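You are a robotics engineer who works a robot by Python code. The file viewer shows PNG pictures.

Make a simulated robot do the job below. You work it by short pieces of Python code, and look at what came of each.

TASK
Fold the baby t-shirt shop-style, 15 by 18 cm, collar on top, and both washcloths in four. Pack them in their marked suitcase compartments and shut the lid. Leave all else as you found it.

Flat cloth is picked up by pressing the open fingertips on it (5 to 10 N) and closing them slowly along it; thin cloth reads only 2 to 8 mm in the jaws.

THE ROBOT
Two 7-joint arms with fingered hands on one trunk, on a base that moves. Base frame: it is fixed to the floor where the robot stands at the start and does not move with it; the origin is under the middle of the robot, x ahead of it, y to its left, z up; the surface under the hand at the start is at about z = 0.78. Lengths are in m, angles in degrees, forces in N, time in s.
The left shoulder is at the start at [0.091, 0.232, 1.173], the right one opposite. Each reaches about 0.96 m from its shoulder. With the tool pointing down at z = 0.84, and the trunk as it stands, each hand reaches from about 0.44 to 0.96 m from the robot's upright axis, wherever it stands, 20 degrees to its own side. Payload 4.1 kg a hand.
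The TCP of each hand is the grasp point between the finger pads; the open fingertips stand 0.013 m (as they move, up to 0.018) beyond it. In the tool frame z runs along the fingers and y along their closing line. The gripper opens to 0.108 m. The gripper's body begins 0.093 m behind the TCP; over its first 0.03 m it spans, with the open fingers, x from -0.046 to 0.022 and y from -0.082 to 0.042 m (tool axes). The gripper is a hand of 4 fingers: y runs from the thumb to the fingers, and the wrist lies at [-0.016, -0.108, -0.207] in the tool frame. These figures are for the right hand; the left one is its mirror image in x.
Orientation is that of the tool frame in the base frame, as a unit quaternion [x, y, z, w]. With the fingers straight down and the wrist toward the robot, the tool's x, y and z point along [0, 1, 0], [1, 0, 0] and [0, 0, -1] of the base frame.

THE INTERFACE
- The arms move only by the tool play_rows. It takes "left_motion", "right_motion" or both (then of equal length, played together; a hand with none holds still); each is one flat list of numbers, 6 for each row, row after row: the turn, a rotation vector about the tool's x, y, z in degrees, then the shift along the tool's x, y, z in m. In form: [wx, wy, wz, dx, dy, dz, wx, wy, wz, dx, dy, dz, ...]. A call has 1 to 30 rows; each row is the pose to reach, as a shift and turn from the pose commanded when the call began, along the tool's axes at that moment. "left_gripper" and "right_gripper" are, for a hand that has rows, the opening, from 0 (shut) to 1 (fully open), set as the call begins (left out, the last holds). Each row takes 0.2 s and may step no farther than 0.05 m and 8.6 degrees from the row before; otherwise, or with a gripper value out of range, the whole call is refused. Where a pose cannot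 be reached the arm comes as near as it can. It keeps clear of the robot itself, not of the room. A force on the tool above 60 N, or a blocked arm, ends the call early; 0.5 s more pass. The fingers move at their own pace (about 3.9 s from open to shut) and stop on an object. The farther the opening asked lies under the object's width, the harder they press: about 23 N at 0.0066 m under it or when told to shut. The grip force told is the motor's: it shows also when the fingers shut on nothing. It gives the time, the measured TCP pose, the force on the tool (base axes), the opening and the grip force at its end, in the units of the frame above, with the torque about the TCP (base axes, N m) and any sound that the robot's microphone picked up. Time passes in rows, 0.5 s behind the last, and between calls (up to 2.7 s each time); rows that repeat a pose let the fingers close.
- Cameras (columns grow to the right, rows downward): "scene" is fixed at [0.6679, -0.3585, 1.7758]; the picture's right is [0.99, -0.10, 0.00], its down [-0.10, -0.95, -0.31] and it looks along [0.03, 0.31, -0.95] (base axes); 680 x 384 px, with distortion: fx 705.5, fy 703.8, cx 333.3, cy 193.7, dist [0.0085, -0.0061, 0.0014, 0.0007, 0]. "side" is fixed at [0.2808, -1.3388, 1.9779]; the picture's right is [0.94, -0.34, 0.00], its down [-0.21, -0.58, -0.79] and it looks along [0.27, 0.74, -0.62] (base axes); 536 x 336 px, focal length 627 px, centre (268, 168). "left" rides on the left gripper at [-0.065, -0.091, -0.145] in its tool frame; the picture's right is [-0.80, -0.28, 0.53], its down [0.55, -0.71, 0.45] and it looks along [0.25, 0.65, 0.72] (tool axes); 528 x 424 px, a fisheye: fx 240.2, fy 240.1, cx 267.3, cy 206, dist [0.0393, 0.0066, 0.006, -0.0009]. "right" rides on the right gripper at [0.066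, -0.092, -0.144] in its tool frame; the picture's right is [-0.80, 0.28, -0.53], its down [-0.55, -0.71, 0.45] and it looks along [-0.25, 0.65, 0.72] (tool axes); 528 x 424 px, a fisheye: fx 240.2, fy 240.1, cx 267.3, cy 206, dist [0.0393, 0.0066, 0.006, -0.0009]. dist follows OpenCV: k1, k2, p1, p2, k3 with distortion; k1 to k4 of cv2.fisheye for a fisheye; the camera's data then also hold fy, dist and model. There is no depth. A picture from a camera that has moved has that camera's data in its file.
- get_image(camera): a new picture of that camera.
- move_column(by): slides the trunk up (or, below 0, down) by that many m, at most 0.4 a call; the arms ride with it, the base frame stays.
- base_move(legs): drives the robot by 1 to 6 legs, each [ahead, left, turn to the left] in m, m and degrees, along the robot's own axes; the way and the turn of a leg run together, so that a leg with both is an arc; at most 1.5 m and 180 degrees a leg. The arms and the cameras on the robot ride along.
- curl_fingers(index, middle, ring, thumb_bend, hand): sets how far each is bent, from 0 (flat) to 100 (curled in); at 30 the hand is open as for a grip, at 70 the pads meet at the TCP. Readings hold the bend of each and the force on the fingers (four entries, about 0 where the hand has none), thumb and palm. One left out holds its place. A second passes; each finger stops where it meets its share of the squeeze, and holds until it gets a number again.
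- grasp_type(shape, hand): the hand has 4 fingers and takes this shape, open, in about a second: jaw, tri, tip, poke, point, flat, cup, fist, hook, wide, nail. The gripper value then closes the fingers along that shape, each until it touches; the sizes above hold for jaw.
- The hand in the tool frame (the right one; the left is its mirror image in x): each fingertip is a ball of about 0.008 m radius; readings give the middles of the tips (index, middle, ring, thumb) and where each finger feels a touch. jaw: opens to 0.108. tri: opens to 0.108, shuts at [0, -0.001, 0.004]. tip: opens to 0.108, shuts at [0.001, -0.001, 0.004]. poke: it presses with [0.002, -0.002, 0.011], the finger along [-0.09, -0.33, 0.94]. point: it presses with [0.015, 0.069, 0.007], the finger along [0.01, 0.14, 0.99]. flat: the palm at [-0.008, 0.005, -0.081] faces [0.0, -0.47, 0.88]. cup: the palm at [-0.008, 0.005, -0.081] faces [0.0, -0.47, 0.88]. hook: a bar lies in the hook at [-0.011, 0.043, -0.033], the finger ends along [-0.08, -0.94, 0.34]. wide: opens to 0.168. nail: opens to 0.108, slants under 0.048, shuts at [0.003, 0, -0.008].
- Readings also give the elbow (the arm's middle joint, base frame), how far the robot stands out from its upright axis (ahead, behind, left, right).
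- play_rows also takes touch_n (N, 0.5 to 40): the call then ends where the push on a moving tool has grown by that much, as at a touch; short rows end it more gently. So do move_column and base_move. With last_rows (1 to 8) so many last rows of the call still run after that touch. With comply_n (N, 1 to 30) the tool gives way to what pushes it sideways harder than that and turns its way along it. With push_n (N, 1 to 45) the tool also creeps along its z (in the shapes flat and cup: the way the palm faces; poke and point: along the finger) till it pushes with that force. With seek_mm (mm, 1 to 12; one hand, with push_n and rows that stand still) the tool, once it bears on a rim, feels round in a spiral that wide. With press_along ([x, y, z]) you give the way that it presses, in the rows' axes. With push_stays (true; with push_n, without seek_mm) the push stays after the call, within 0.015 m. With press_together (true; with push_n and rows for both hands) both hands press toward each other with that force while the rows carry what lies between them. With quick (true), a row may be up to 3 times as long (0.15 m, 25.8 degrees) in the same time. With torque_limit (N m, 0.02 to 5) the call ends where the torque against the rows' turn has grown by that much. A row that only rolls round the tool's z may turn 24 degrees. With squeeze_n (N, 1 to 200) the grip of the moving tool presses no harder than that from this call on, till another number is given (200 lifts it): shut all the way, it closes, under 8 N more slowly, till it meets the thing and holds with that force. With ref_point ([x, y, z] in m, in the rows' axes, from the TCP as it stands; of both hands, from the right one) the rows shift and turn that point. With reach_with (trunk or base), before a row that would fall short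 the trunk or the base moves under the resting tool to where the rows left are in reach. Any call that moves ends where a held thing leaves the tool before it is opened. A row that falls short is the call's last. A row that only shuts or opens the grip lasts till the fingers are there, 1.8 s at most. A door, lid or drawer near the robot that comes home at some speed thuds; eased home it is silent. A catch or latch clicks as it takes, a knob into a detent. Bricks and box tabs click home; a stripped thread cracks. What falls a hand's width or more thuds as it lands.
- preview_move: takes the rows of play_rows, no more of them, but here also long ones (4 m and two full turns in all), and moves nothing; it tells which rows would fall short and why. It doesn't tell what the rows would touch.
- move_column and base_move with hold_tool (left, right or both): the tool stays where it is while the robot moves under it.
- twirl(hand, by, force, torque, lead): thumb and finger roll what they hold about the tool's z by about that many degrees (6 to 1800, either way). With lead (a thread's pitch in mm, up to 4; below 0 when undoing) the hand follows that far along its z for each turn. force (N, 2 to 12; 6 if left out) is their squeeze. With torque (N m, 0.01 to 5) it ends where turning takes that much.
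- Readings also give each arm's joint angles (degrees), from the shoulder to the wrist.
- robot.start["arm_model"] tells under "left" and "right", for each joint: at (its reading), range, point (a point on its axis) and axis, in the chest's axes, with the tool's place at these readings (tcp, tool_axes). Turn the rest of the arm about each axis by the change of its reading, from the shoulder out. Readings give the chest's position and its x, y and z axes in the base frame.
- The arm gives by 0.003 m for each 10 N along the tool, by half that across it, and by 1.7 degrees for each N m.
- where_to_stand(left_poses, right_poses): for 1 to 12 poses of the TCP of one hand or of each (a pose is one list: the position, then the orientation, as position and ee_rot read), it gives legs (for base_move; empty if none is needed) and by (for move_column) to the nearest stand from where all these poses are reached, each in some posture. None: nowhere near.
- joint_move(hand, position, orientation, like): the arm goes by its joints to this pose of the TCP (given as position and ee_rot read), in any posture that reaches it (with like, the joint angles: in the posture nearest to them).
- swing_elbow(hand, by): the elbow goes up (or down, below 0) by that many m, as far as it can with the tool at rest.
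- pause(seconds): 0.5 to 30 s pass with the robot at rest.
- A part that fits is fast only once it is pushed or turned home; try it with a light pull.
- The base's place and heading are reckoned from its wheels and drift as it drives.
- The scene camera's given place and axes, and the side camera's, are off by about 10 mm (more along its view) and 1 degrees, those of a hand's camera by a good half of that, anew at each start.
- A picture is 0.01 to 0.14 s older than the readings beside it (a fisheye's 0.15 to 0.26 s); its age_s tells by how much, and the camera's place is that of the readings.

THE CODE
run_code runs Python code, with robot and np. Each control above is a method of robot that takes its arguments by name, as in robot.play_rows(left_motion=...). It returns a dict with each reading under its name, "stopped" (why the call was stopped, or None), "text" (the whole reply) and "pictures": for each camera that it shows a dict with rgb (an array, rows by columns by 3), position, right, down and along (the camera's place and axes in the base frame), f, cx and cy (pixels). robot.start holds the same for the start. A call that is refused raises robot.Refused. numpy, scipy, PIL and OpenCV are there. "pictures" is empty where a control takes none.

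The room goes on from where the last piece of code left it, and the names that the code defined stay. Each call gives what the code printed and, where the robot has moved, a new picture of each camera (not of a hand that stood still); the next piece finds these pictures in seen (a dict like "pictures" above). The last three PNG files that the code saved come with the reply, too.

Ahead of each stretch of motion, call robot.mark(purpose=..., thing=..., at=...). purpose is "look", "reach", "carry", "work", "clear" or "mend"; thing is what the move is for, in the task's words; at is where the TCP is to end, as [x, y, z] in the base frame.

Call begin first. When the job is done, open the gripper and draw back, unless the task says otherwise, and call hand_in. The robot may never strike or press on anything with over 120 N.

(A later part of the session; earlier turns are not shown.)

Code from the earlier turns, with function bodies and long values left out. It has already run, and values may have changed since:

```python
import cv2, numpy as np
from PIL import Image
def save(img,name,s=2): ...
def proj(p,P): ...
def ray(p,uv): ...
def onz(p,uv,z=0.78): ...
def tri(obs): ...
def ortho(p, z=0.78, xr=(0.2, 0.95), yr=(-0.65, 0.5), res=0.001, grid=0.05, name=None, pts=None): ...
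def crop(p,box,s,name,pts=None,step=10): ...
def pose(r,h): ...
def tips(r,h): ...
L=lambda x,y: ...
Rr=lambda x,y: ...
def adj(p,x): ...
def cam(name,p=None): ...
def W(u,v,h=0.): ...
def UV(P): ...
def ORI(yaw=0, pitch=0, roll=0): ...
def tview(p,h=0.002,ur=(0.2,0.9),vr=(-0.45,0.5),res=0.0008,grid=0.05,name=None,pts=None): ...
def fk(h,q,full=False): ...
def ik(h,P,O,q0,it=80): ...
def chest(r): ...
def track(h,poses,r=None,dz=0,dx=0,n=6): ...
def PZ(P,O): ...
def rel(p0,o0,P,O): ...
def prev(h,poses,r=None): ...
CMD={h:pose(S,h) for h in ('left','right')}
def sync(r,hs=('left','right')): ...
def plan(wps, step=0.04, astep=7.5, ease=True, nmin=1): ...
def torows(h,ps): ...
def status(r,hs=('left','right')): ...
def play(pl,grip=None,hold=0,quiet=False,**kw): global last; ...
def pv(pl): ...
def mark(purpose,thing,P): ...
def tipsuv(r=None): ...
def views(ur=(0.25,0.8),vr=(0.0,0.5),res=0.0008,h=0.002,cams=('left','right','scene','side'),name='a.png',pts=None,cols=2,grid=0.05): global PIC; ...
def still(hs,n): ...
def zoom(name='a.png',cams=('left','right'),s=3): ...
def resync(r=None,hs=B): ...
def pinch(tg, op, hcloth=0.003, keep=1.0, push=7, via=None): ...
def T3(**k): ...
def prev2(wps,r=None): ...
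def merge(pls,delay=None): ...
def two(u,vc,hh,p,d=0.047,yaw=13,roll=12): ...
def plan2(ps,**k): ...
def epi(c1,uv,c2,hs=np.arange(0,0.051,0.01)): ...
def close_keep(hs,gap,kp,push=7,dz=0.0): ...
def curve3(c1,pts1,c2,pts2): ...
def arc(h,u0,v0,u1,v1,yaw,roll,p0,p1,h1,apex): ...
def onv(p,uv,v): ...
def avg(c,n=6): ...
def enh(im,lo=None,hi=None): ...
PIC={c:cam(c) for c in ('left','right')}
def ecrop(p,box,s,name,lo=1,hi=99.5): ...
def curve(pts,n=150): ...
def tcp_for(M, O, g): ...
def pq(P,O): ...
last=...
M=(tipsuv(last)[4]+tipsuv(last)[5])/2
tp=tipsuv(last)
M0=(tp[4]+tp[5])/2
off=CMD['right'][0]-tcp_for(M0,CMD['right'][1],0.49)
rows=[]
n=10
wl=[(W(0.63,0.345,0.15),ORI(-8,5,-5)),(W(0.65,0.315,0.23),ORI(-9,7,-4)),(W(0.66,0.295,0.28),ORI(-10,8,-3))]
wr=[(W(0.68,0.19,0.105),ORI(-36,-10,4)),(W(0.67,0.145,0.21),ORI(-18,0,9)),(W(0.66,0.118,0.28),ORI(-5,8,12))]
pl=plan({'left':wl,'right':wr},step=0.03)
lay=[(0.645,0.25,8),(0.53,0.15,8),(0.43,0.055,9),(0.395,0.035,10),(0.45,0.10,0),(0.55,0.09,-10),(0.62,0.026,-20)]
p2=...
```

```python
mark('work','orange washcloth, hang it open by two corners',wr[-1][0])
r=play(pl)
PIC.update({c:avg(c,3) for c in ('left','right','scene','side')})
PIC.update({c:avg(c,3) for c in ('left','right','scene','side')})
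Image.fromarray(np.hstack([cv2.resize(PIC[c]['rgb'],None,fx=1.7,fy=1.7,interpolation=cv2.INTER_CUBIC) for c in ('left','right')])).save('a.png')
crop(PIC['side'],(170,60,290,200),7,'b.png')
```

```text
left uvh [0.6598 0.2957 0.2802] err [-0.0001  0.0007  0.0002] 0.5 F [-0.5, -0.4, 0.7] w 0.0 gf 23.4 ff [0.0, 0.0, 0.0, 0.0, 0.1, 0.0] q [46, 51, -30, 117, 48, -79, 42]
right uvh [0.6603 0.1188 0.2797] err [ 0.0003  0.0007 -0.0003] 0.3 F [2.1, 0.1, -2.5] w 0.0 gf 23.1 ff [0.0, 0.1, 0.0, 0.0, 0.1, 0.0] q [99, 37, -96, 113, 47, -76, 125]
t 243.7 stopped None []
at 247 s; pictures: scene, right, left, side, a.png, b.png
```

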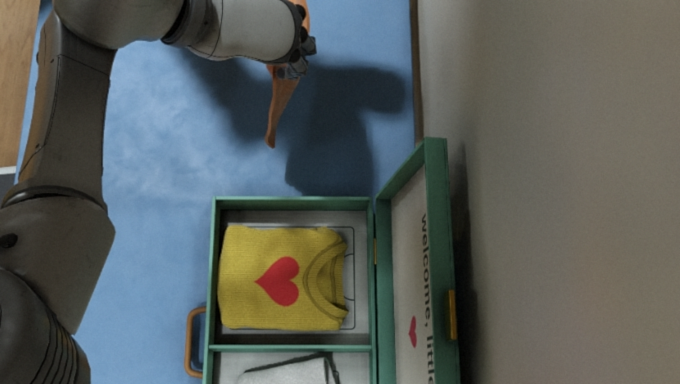

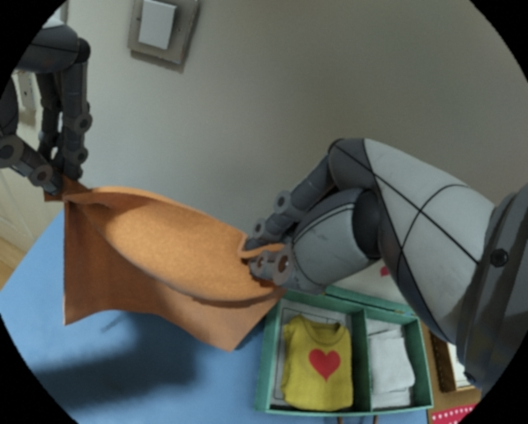

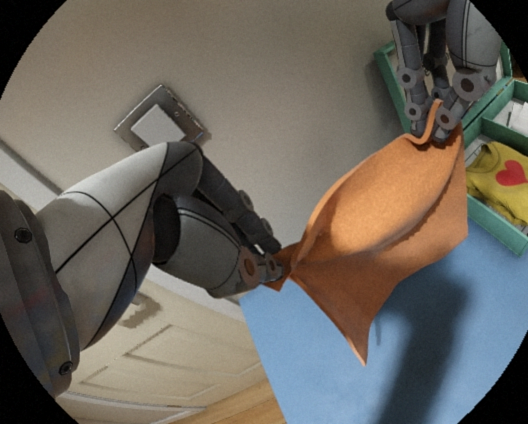

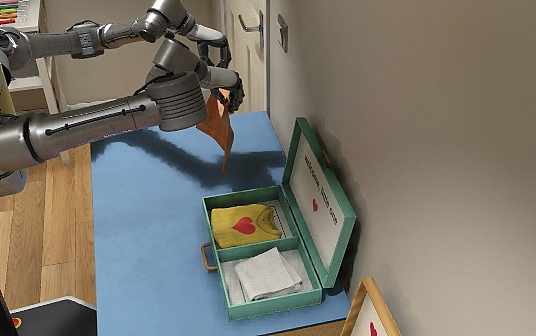

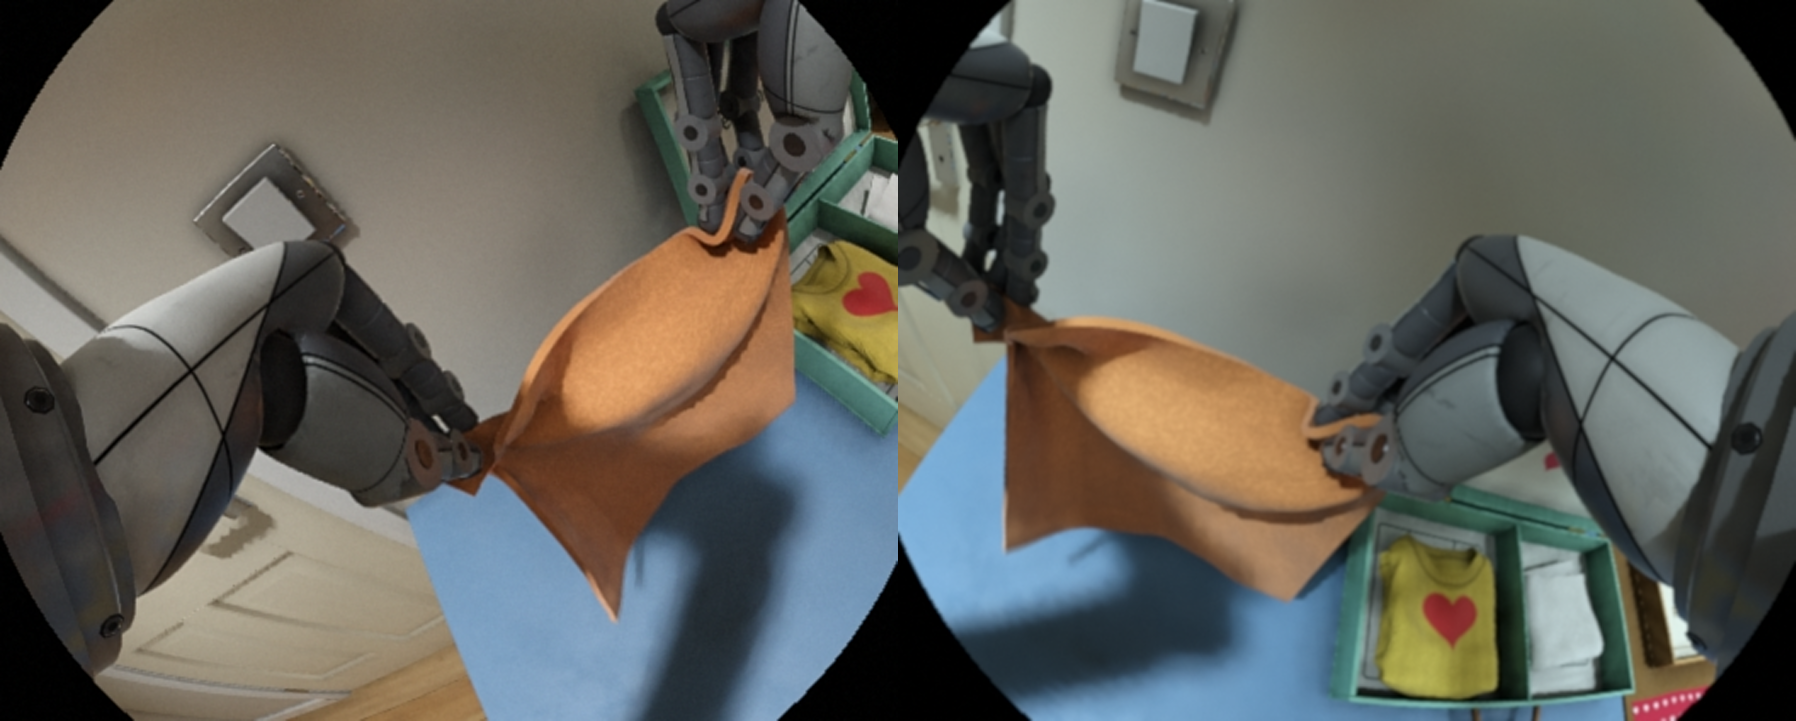

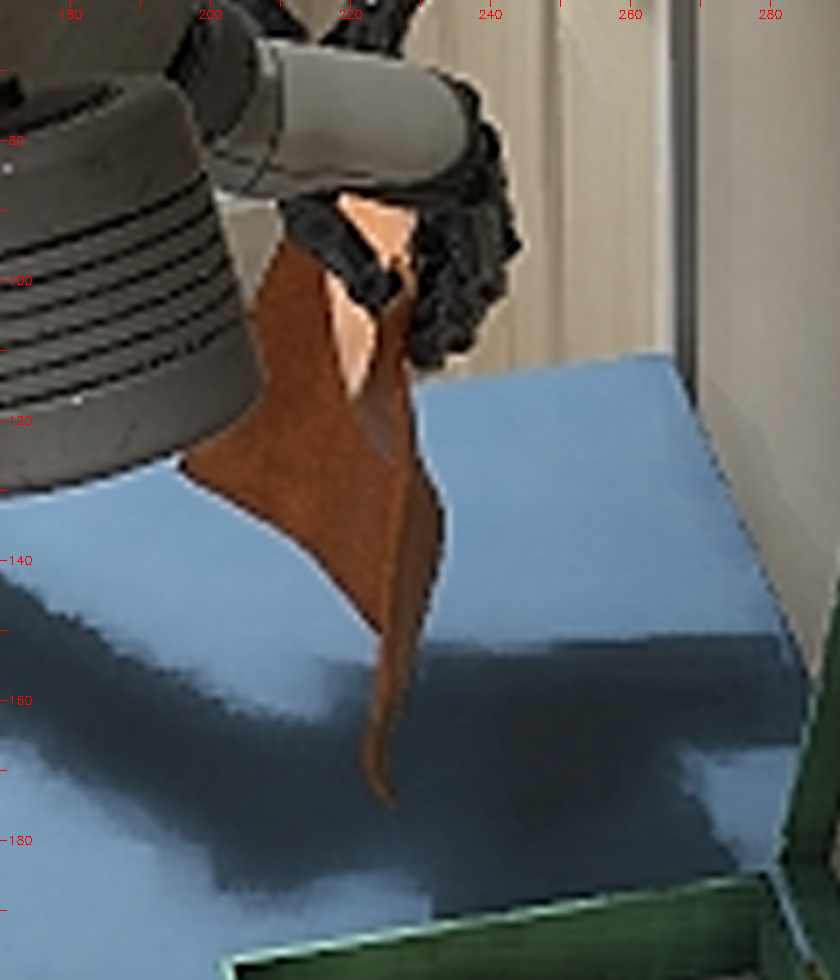

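```python
PIC.update({c:avg(c,6) for c in ('left','right','scene','side')})
crop(PIC['left'],(260,80,490,380),4,'a.png'); crop(PIC['right'],(30,150,310,370),4,'b.png')
print('D');D=T3(left=(364,365),right=(64,324)); print('G');G=T3(left=(467,237),right=(232,351),scene=(272,148))
print(np.linalg.norm(D-G))
```

```text
D
[0.5822 0.3027 0.0875] [[-1.0, -1.1], [-0.4, 1.5]]
G
[0.632  0.0807 0.0654] [[-2.8, -1.2], [0.3, 1.3], [-1.8, 0.5]]
0.2285402604247269
at 247 s; pictures: a.png, b.png
```

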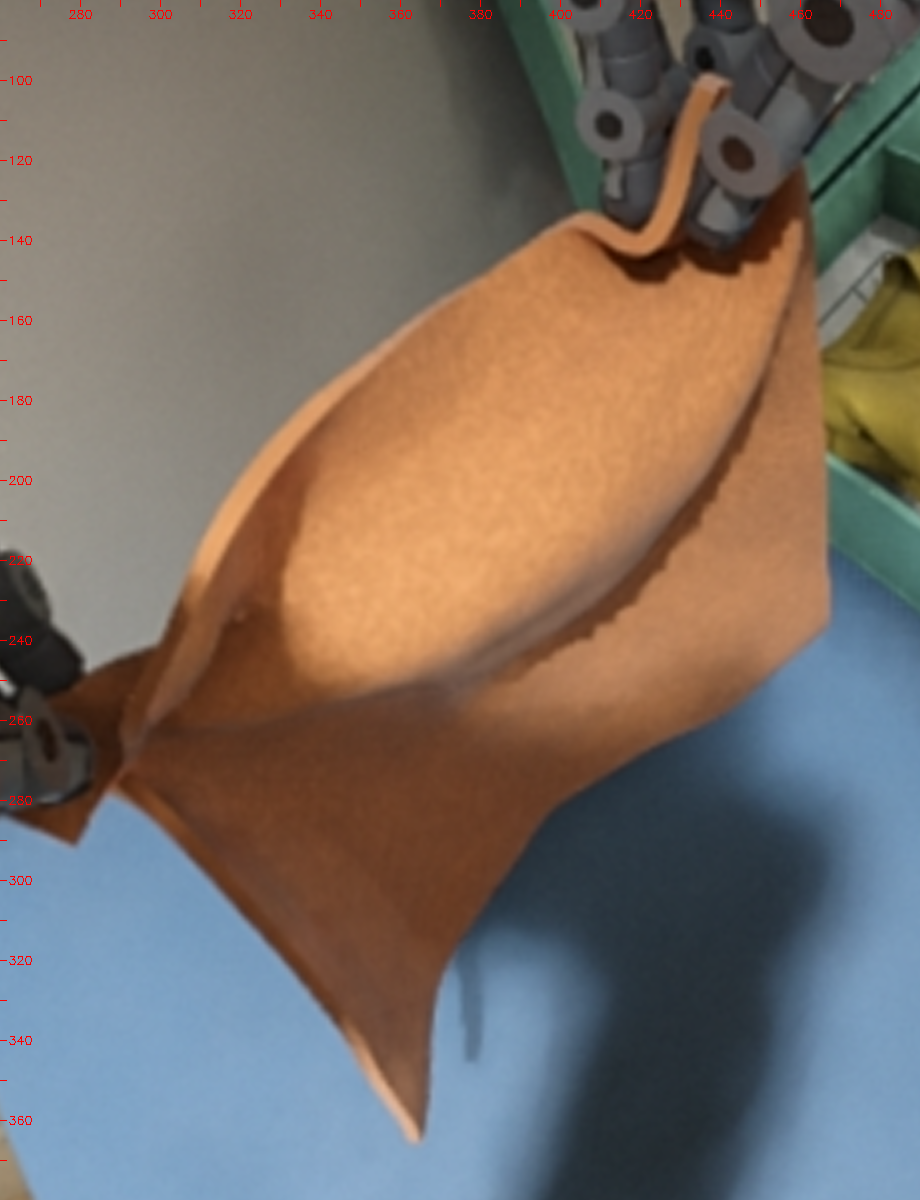

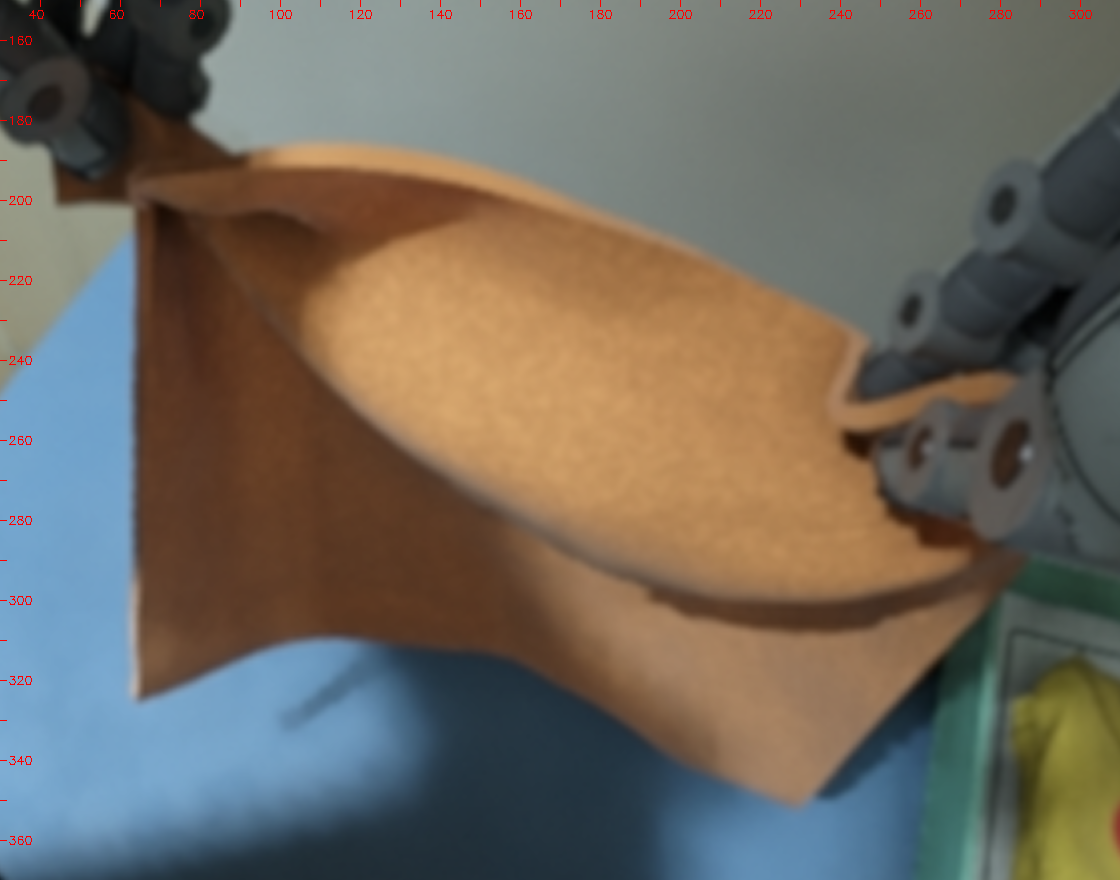

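```python
CR=curve([(63,196),(75,193),(92,190),(110,188.5),(130,190),(150,195),(170,202),(190,209),(205,215.5),(225,225),(244,235)],300)
pts=[]
for uv in [(291,268),(295,254),(302,240),(309,223),(318,205),(330,190),(345,177),(360,165),(375,153),(390,142),(404,134)]:
    res=[]
    for q in CR[::2]:
        X,e=tri([(PIC['left'],uv),(PIC['right'],q)]); res.append((np.abs(np.array(e)).sum(),UV(X),q))
    res.sort(key=lambda a:a[0]); print(uv,res[0][1].round(4),round(res[0][0],2),res[0][2].round(0)); pts.append(res[0][1])
for a,b in [((291,268),(63,196)),((404,134),(244,235)),((418,142),(240,252)),((438,100),(285,244)),((278,290),(45,200)),((460,124),(286,290))]:
    T3(left=a,right=b)
```

```text
(291, 268) [0.6489 0.286  0.2637] 6.9 [ 63. 196.]
(295, 254) [0.6454 0.2754 0.2763] 0.0 [ 66. 195.]
(302, 240) [0.6456 0.265  0.2839] 0.3 [ 75. 193.]
(309, 223) [0.6522 0.2539 0.2862] 0.0 [ 92. 190.]
(318, 205) [0.6584 0.2409 0.2885] 0.0 [112. 189.]
(330, 190) [0.6519 0.2295 0.2995] 0.0 [120. 189.]
(345, 177) [0.6312 0.2235 0.3215] 0.0 [107. 189.]
(360, 165) [0.6177 0.2189 0.3353] 0.0 [ 96. 190.]
(375, 153) [0.6076 0.2152 0.3456] 0.0 [ 85. 191.]
(390, 142) [0.6846 0.1488 0.2652] 0.0 [232. 229.]
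(404, 134) [0.5928 0.2106 0.3591] 1.6 [ 63. 196.]
[0.6489 0.286  0.2637] [[-1.8, -1.9], [-0.7, 2.5]]
[0.6753 0.1389 0.2727] [[-0.8, -0.7], [-0.3, 1.2]]
[0.6601 0.1383 0.2705] [[-1.0, -0.8], [-0.3, 1.5]]
[0.6526 0.1167 0.3033] [[-2.5, -2.3], [-0.9, 3.9]]
[0.6447 0.3059 0.2538] [[-1.0, -1.1], [-0.4, 1.4]]
[0.6427 0.098  0.2697] [[0.3, 0.2], [0.0, -0.3]]
at 247 s; pictures: none, as the robot has not moved
```

```python
wl=[(W(0.68,0.301,0.255),ORI(-40,8,-5))]; wr=[(W(0.68,0.109,0.255),ORI(-12,8,20))]
pl=plan({'left':wl,'right':wr},step=0.02)
if pv(pl):
    mark('work','orange washcloth, lay it flat',W(0.395,0.11,0.035))
    r=play(pl)
PIC.update({c:avg(c,3) for c in ('left','right','scene','side')})
PIC.update({c:avg(c,3) for c in ('left','right','scene','side')})
Image.fromarray(np.hstack([cv2.resize(PIC[c]['rgb'],None,fx=1.7,fy=1.7,interpolation=cv2.INTER_CUBIC) for c in ('left','right')])).save('a.png')
crop(PIC['side'],(170,60,290,200),7,'b.png')
```

```text
5 rows: every row is in reach
left uvh [0.6796 0.3013 0.2552] err [-0.0003  0.0003  0.0002] 0.4 F [-1.1, -0.1, -0.1] w 0.0 gf 23.2 ff [0.0, 0.0, 0.1, 0.0, 0.0, 0.0] q [48, 52, -28, 101, 77, -69, 0]
right uvh [0.6797 0.1093 0.2545] err [-0.0003  0.0004 -0.0005] 0.2 F [1.2, -0.8, 0.6] w 0.0 gf 22.9 ff [0.0, 0.0, 0.0, 0.0, 0.0, 0.0] q [93, 38, -95, 112, 40, -76, 134]
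t 248.4 stopped None []
at 249 s; pictures: scene, right, left, side, a.png, b.png
```

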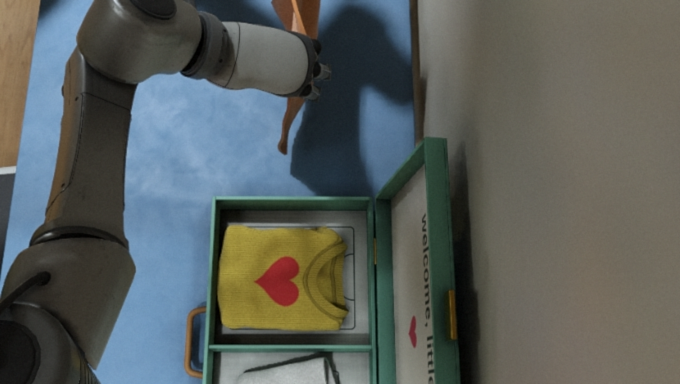

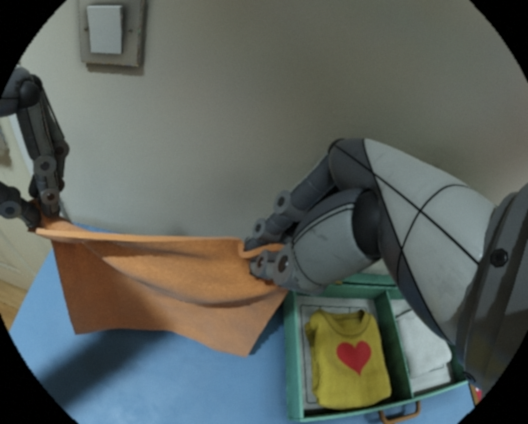

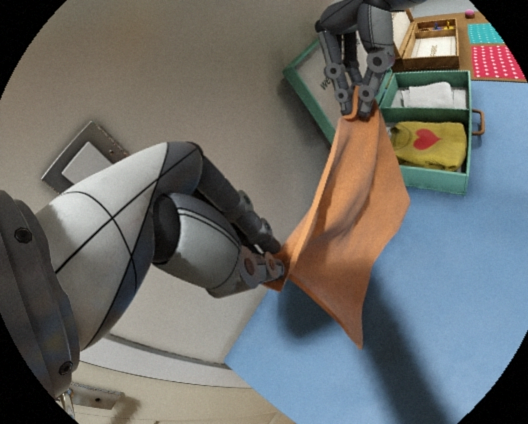

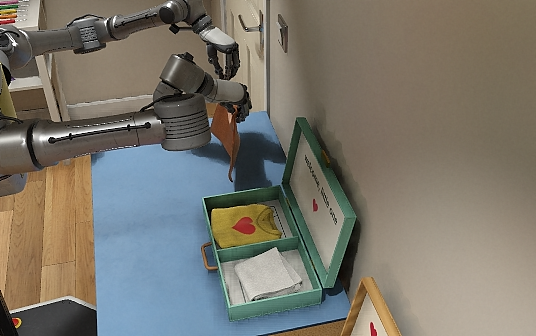

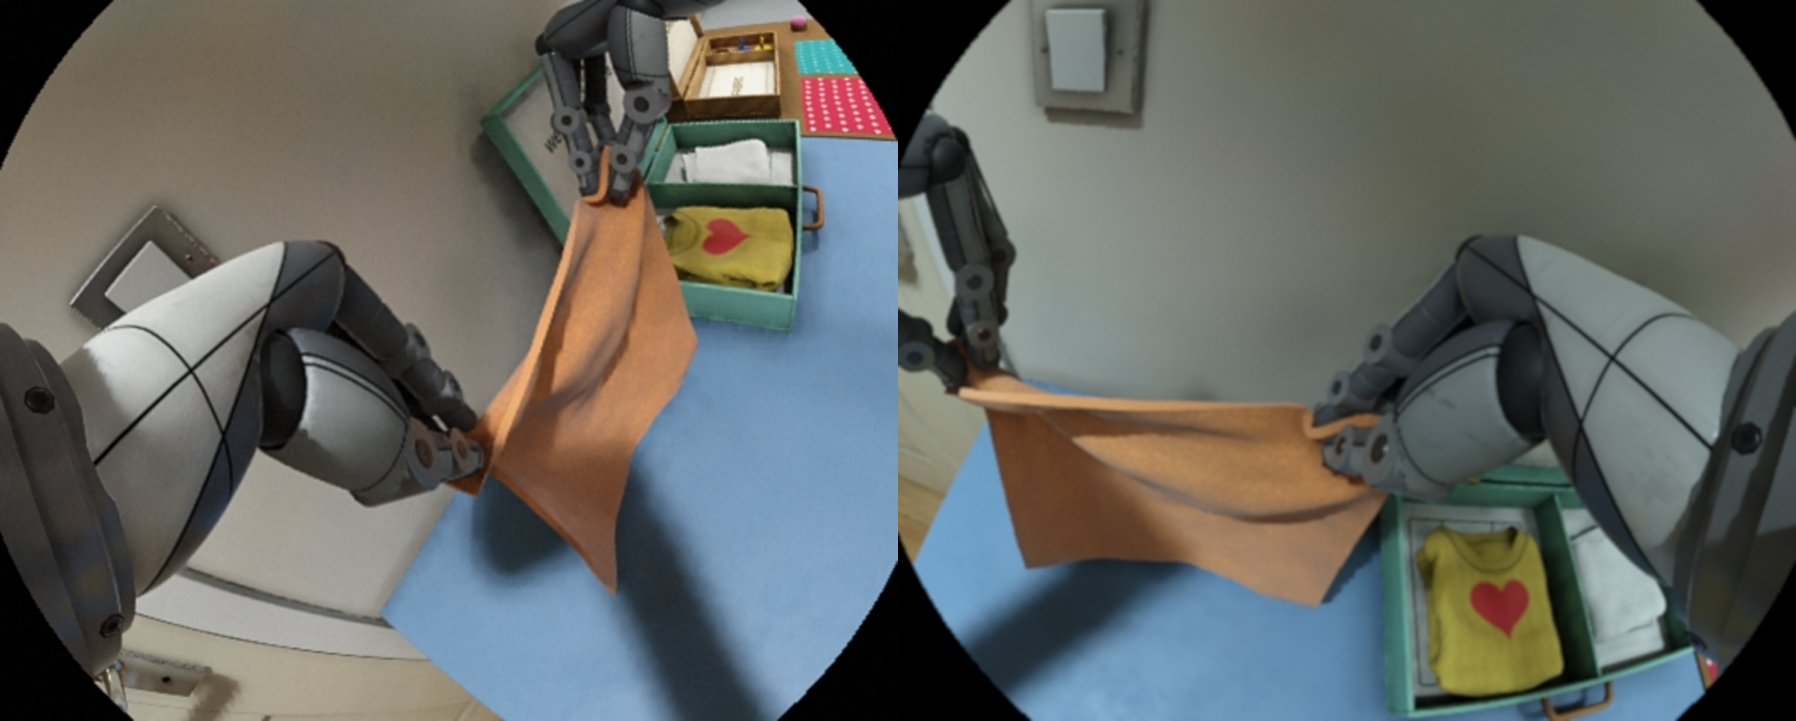

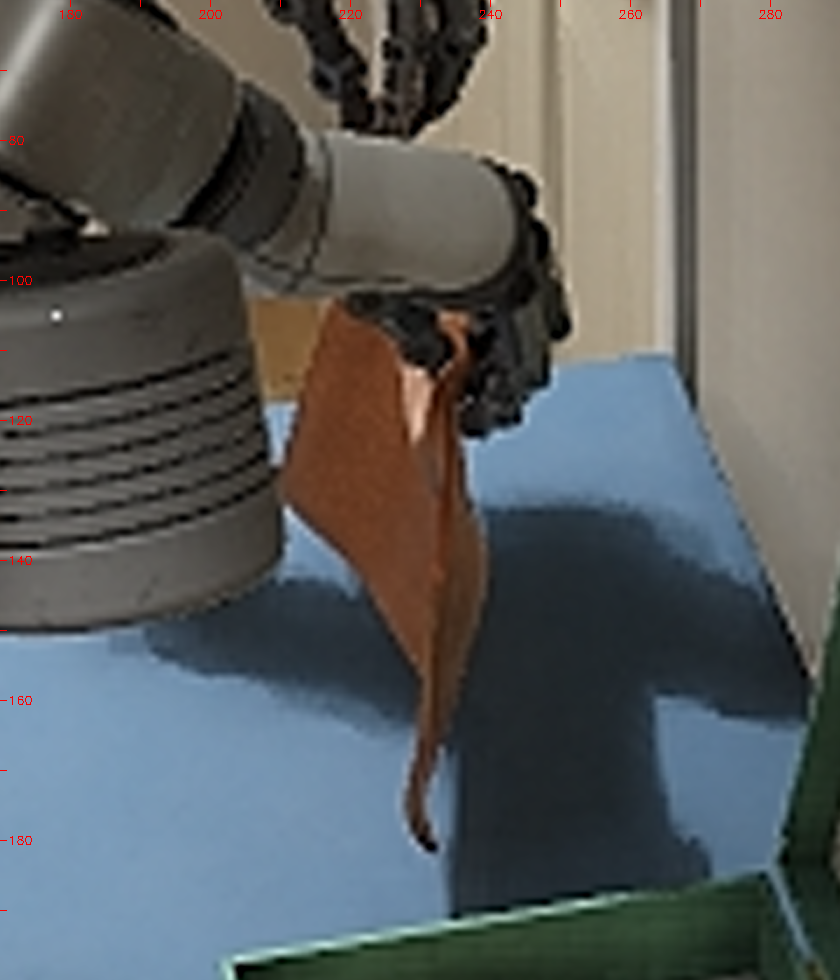

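```python
lay=[(0.660,0.222,8,-40,18),(0.55,0.135,8,-38,14),(0.44,0.056,9,-35,10),(0.398,0.036,10,-32,8)]
wl=[(W(u,0.301,h),ORI(y,p,-4)) for u,h,p,y,ro in lay]; wr=[(W(u,0.110,h),ORI(-8,p,ro)) for u,h,p,y,ro in lay]
pl=plan({'left':wl,'right':wr},step=0.028)
if pv(pl): r=play(pl)
PIC.update({c:avg(c,2) for c in ('left','right','scene','side')})
views((0.33,0.70),(0.02,0.40),res=0.0007,h=0.003,name='a.png')
Image.fromarray(np.hstack([cv2.resize(PIC[c]['rgb'],None,fx=1.7,fy=1.7,interpolation=cv2.INTER_CUBIC) for c in ('left','right')])).save('b.png')
```

```text
15 rows: every row is in reach
left uvh [0.3978 0.301  0.0363] err [-0.0002 -0.      0.0003] 0.3 F [-1.8, -1.2, 0.3] w 0.0 gf 23.0 ff [0.0, 0.1, 0.0, 0.1, 0.1, 0.1] q [-10, 55, -24, 137, 38, -47, 11]
right uvh [0.3979 0.1105 0.0344] err [-0.0001  0.0005 -0.0016] 0.3 F [2.9, 1.9, 0.0] w 0.0 gf 23.2 ff [0.1, 0.1, 0.0, 0.0, 0.1, 0.0] q [73, 11, -116, 125, 24, -111, 158]
t 252.8 stopped None []
at 253 s; pictures: scene, right, left, side, a.png, b.png
```

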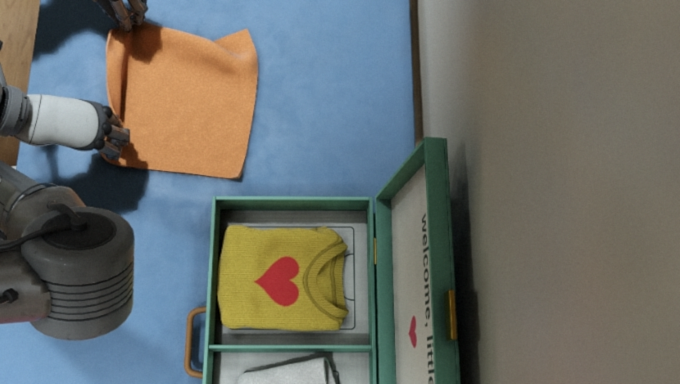

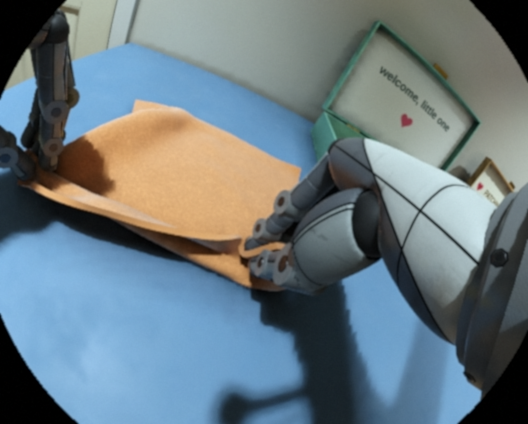

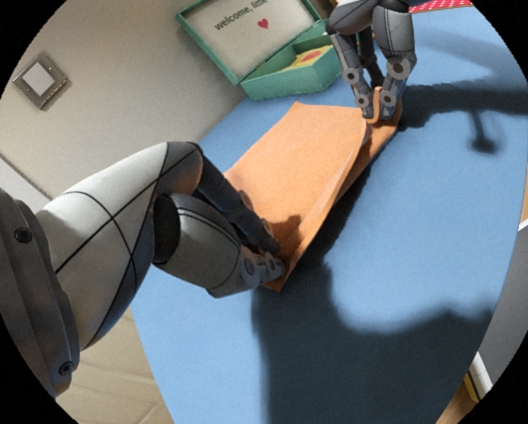

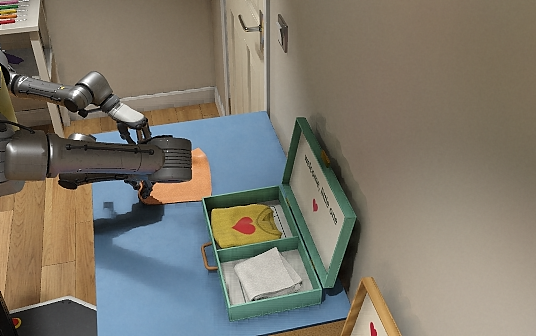

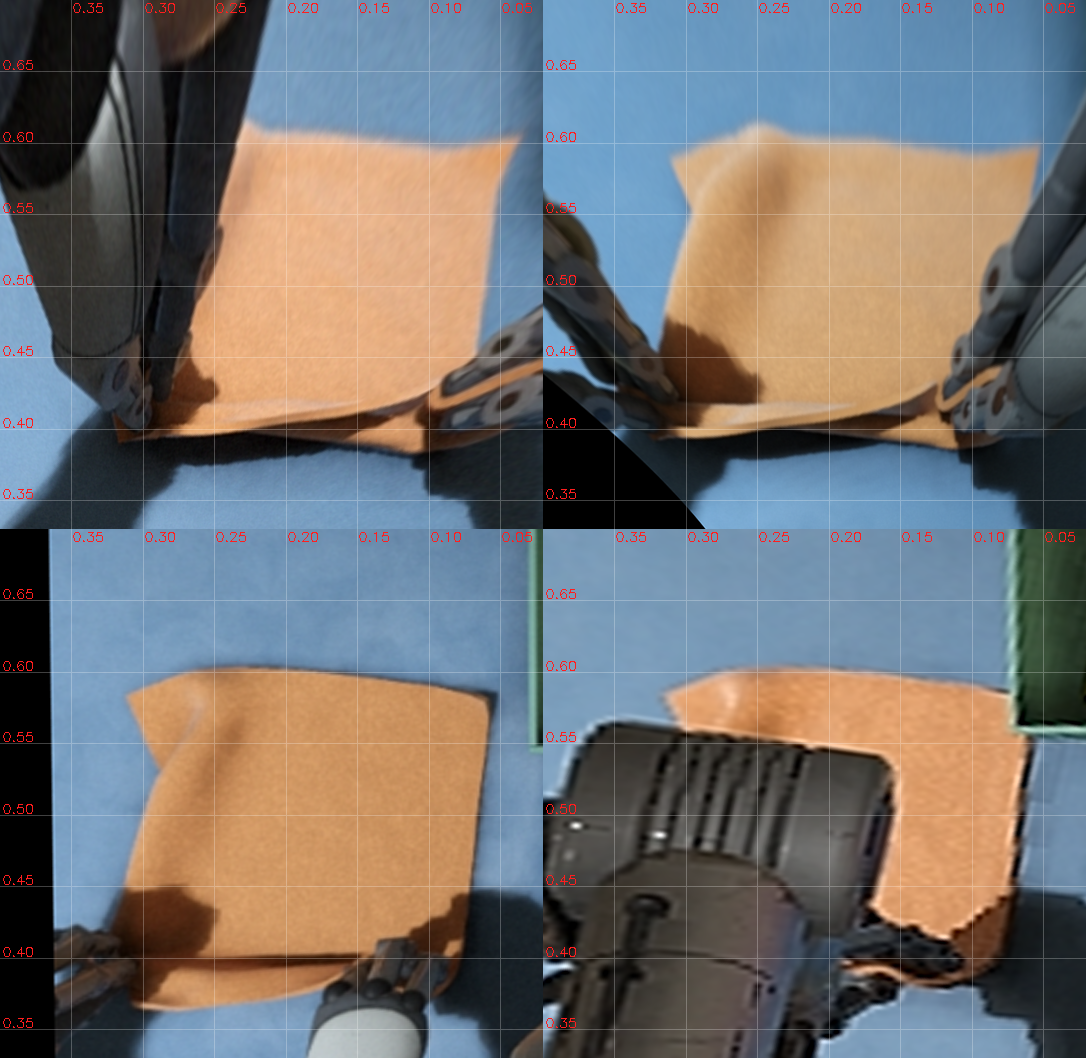

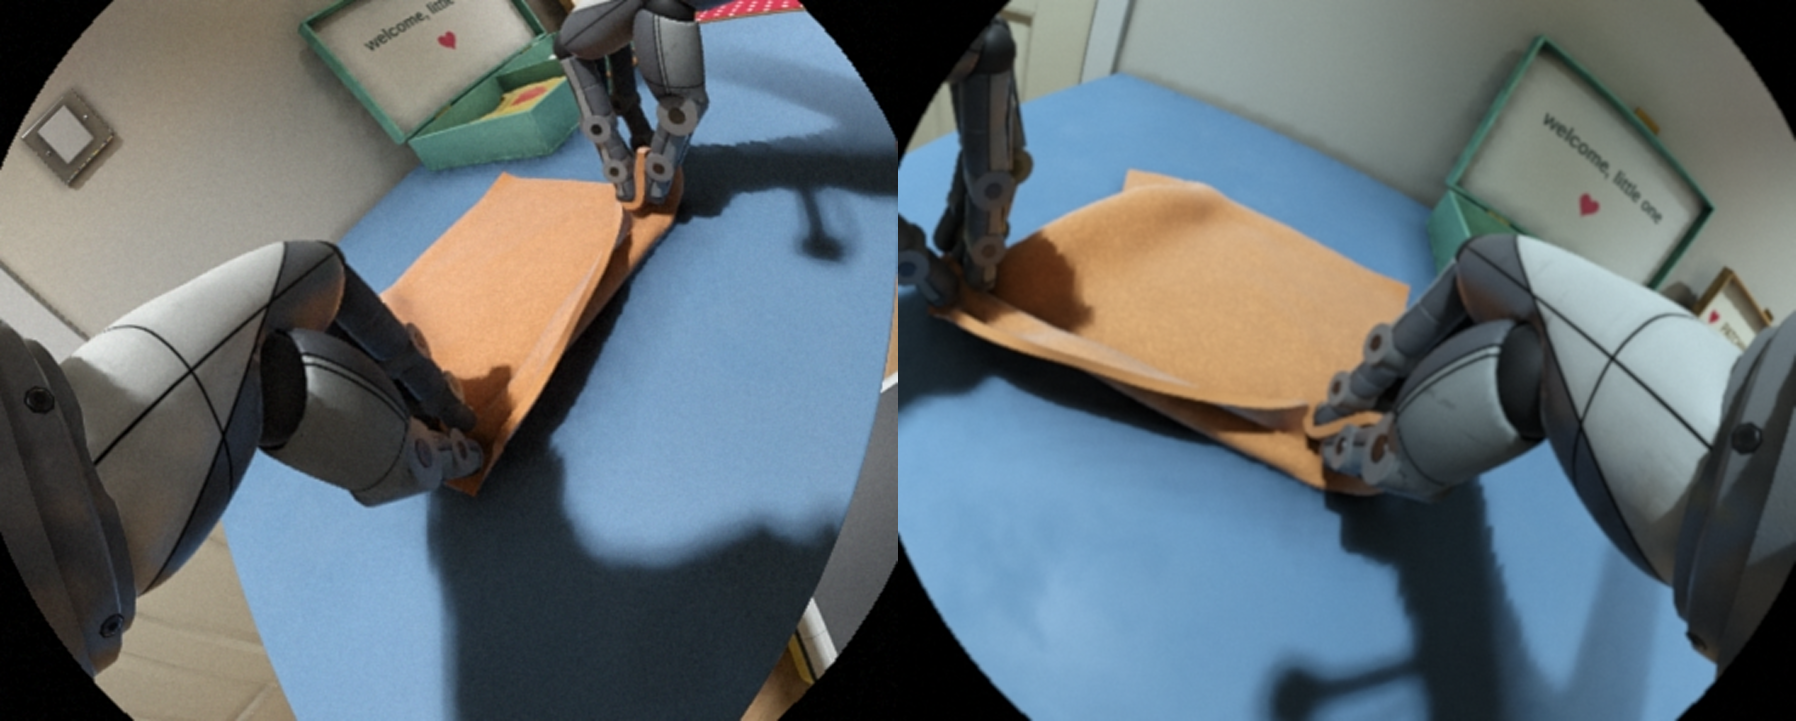

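```python
PIC.update({c:avg(c,8) for c in ('left','right','scene','side')})
crop(PIC['scene'],(90,10,280,190),5.5,'a.png')
crop(PIC['right'],(10,80,230,240),5,'b.png')
T3(scene=(247,29),right=(136,99.5)); T3(scene=(241,178),right=(301,166),left=(296,102))
for uv,q in [((245,55),(170,108)),((235,55),(150,110)),((215,42),(125,116)),((258,65),(185,110))]: T3(scene=uv,right=q)
```

```text
[0.5847 0.3085 0.005 ] [[0.0, 0.3], [-0.3, -0.3]]
[0.5856 0.0558 0.011 ] [[-0.2, -0.5], [1.2, 1.6], [-1.4, 0.4]]
[0.5842 0.2574 0.0125] [[0.0, 0.6], [-0.4, -0.5]]
[0.5666 0.2707 0.0047] [[-0.3, -4.6], [3.8, 3.9]]
[0.5341 0.2906 0.0048] [[-0.4, -3.0], [2.7, 2.7]]
[0.6046 0.2419 0.008 ] [[-0.0, 0.9], [-0.7, -0.7]]
at 253 s; pictures: a.png, b.png
```

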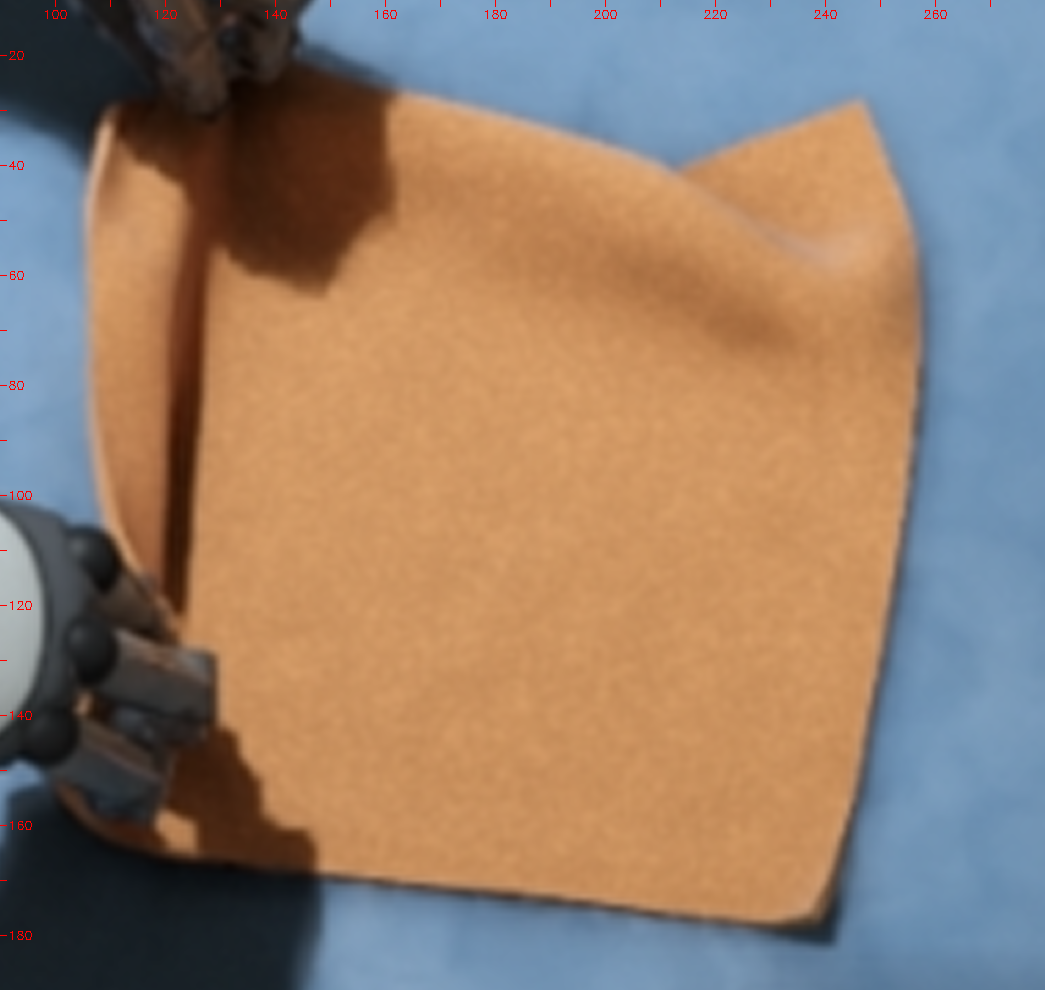

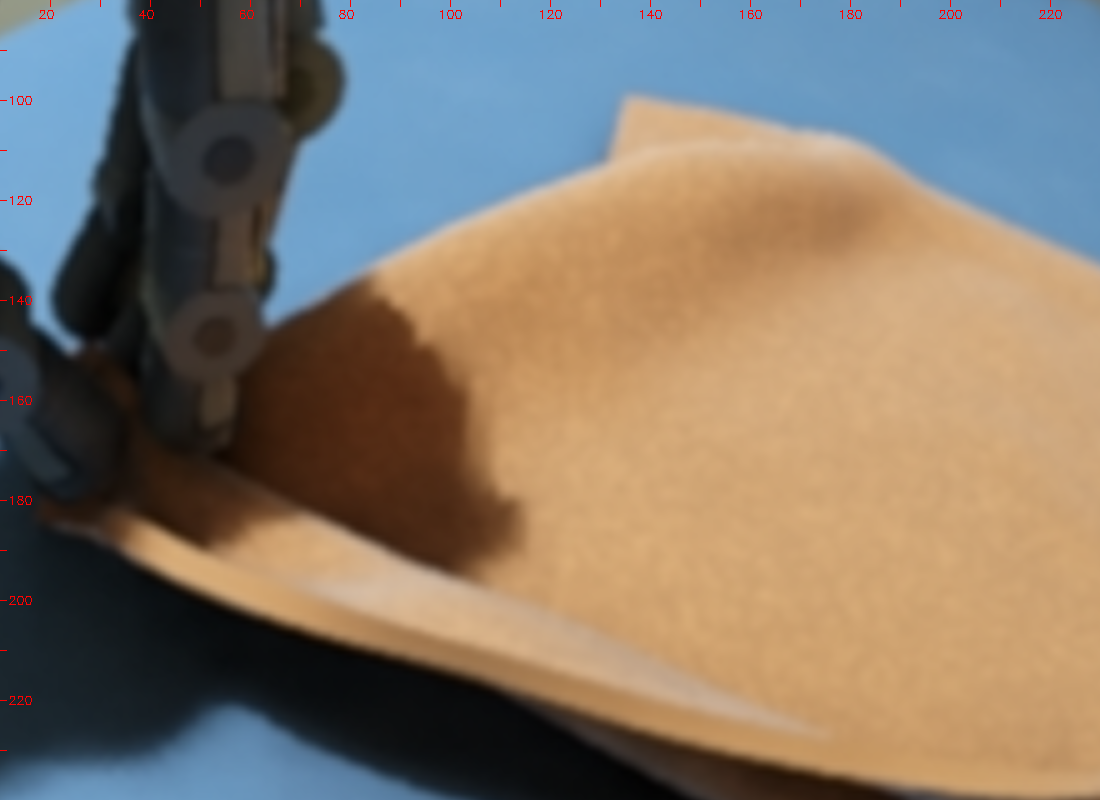

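```python
wl=[(W(0.415,0.302,0.10),ORI(-38,10,-4)),(W(0.468,0.298,0.188),ORI(-50,8,-4))]
wr=[(W(0.412,0.108,0.10),ORI(-4,10,10)),(W(0.462,0.104,0.188),ORI(0,10,14))]
pl=plan({'left':wl,'right':wr},step=0.025)
if pv(pl):
    mark('work','orange washcloth, first fold',W(0.57,0.095,0.03))
    r=play(pl)
PIC.update({c:avg(c,2) for c in ('left','right','scene','side')})
PIC.update({c:avg(c,4) for c in ('left','right','scene','side')})
Image.fromarray(np.hstack([cv2.resize(PIC[c]['rgb'],None,fx=1.7,fy=1.7,interpolation=cv2.INTER_CUBIC) for c in ('left','right')])).save('b.png')
crop(PIC['scene'],(90,0,280,190),5,'a.png')
```

```text
8 rows: every row is in reach
left uvh [0.4681 0.2979 0.1885] err [ 0.0001 -0.0001  0.0005] 0.3 F [0.6, -1.8, -1.2] w 0.0 gf 23.1 ff [0.0, 0.1, 0.0, 0.1, 0.1, 0.1] q [19, 71, -22, 136, 79, -55, 1]
right uvh [0.4617 0.104  0.1875] err [-0.0003  0.     -0.0005] 0.2 F [2.0, 1.7, -0.4] w 0.0 gf 23.2 ff [0.0, 0.1, 0.0, 0.0, 0.0, 0.1] q [86, 28, -103, 140, 27, -101, 147]
t 255.0 stopped None []
at 256 s; pictures: scene, right, left, side, b.png, a.png
```

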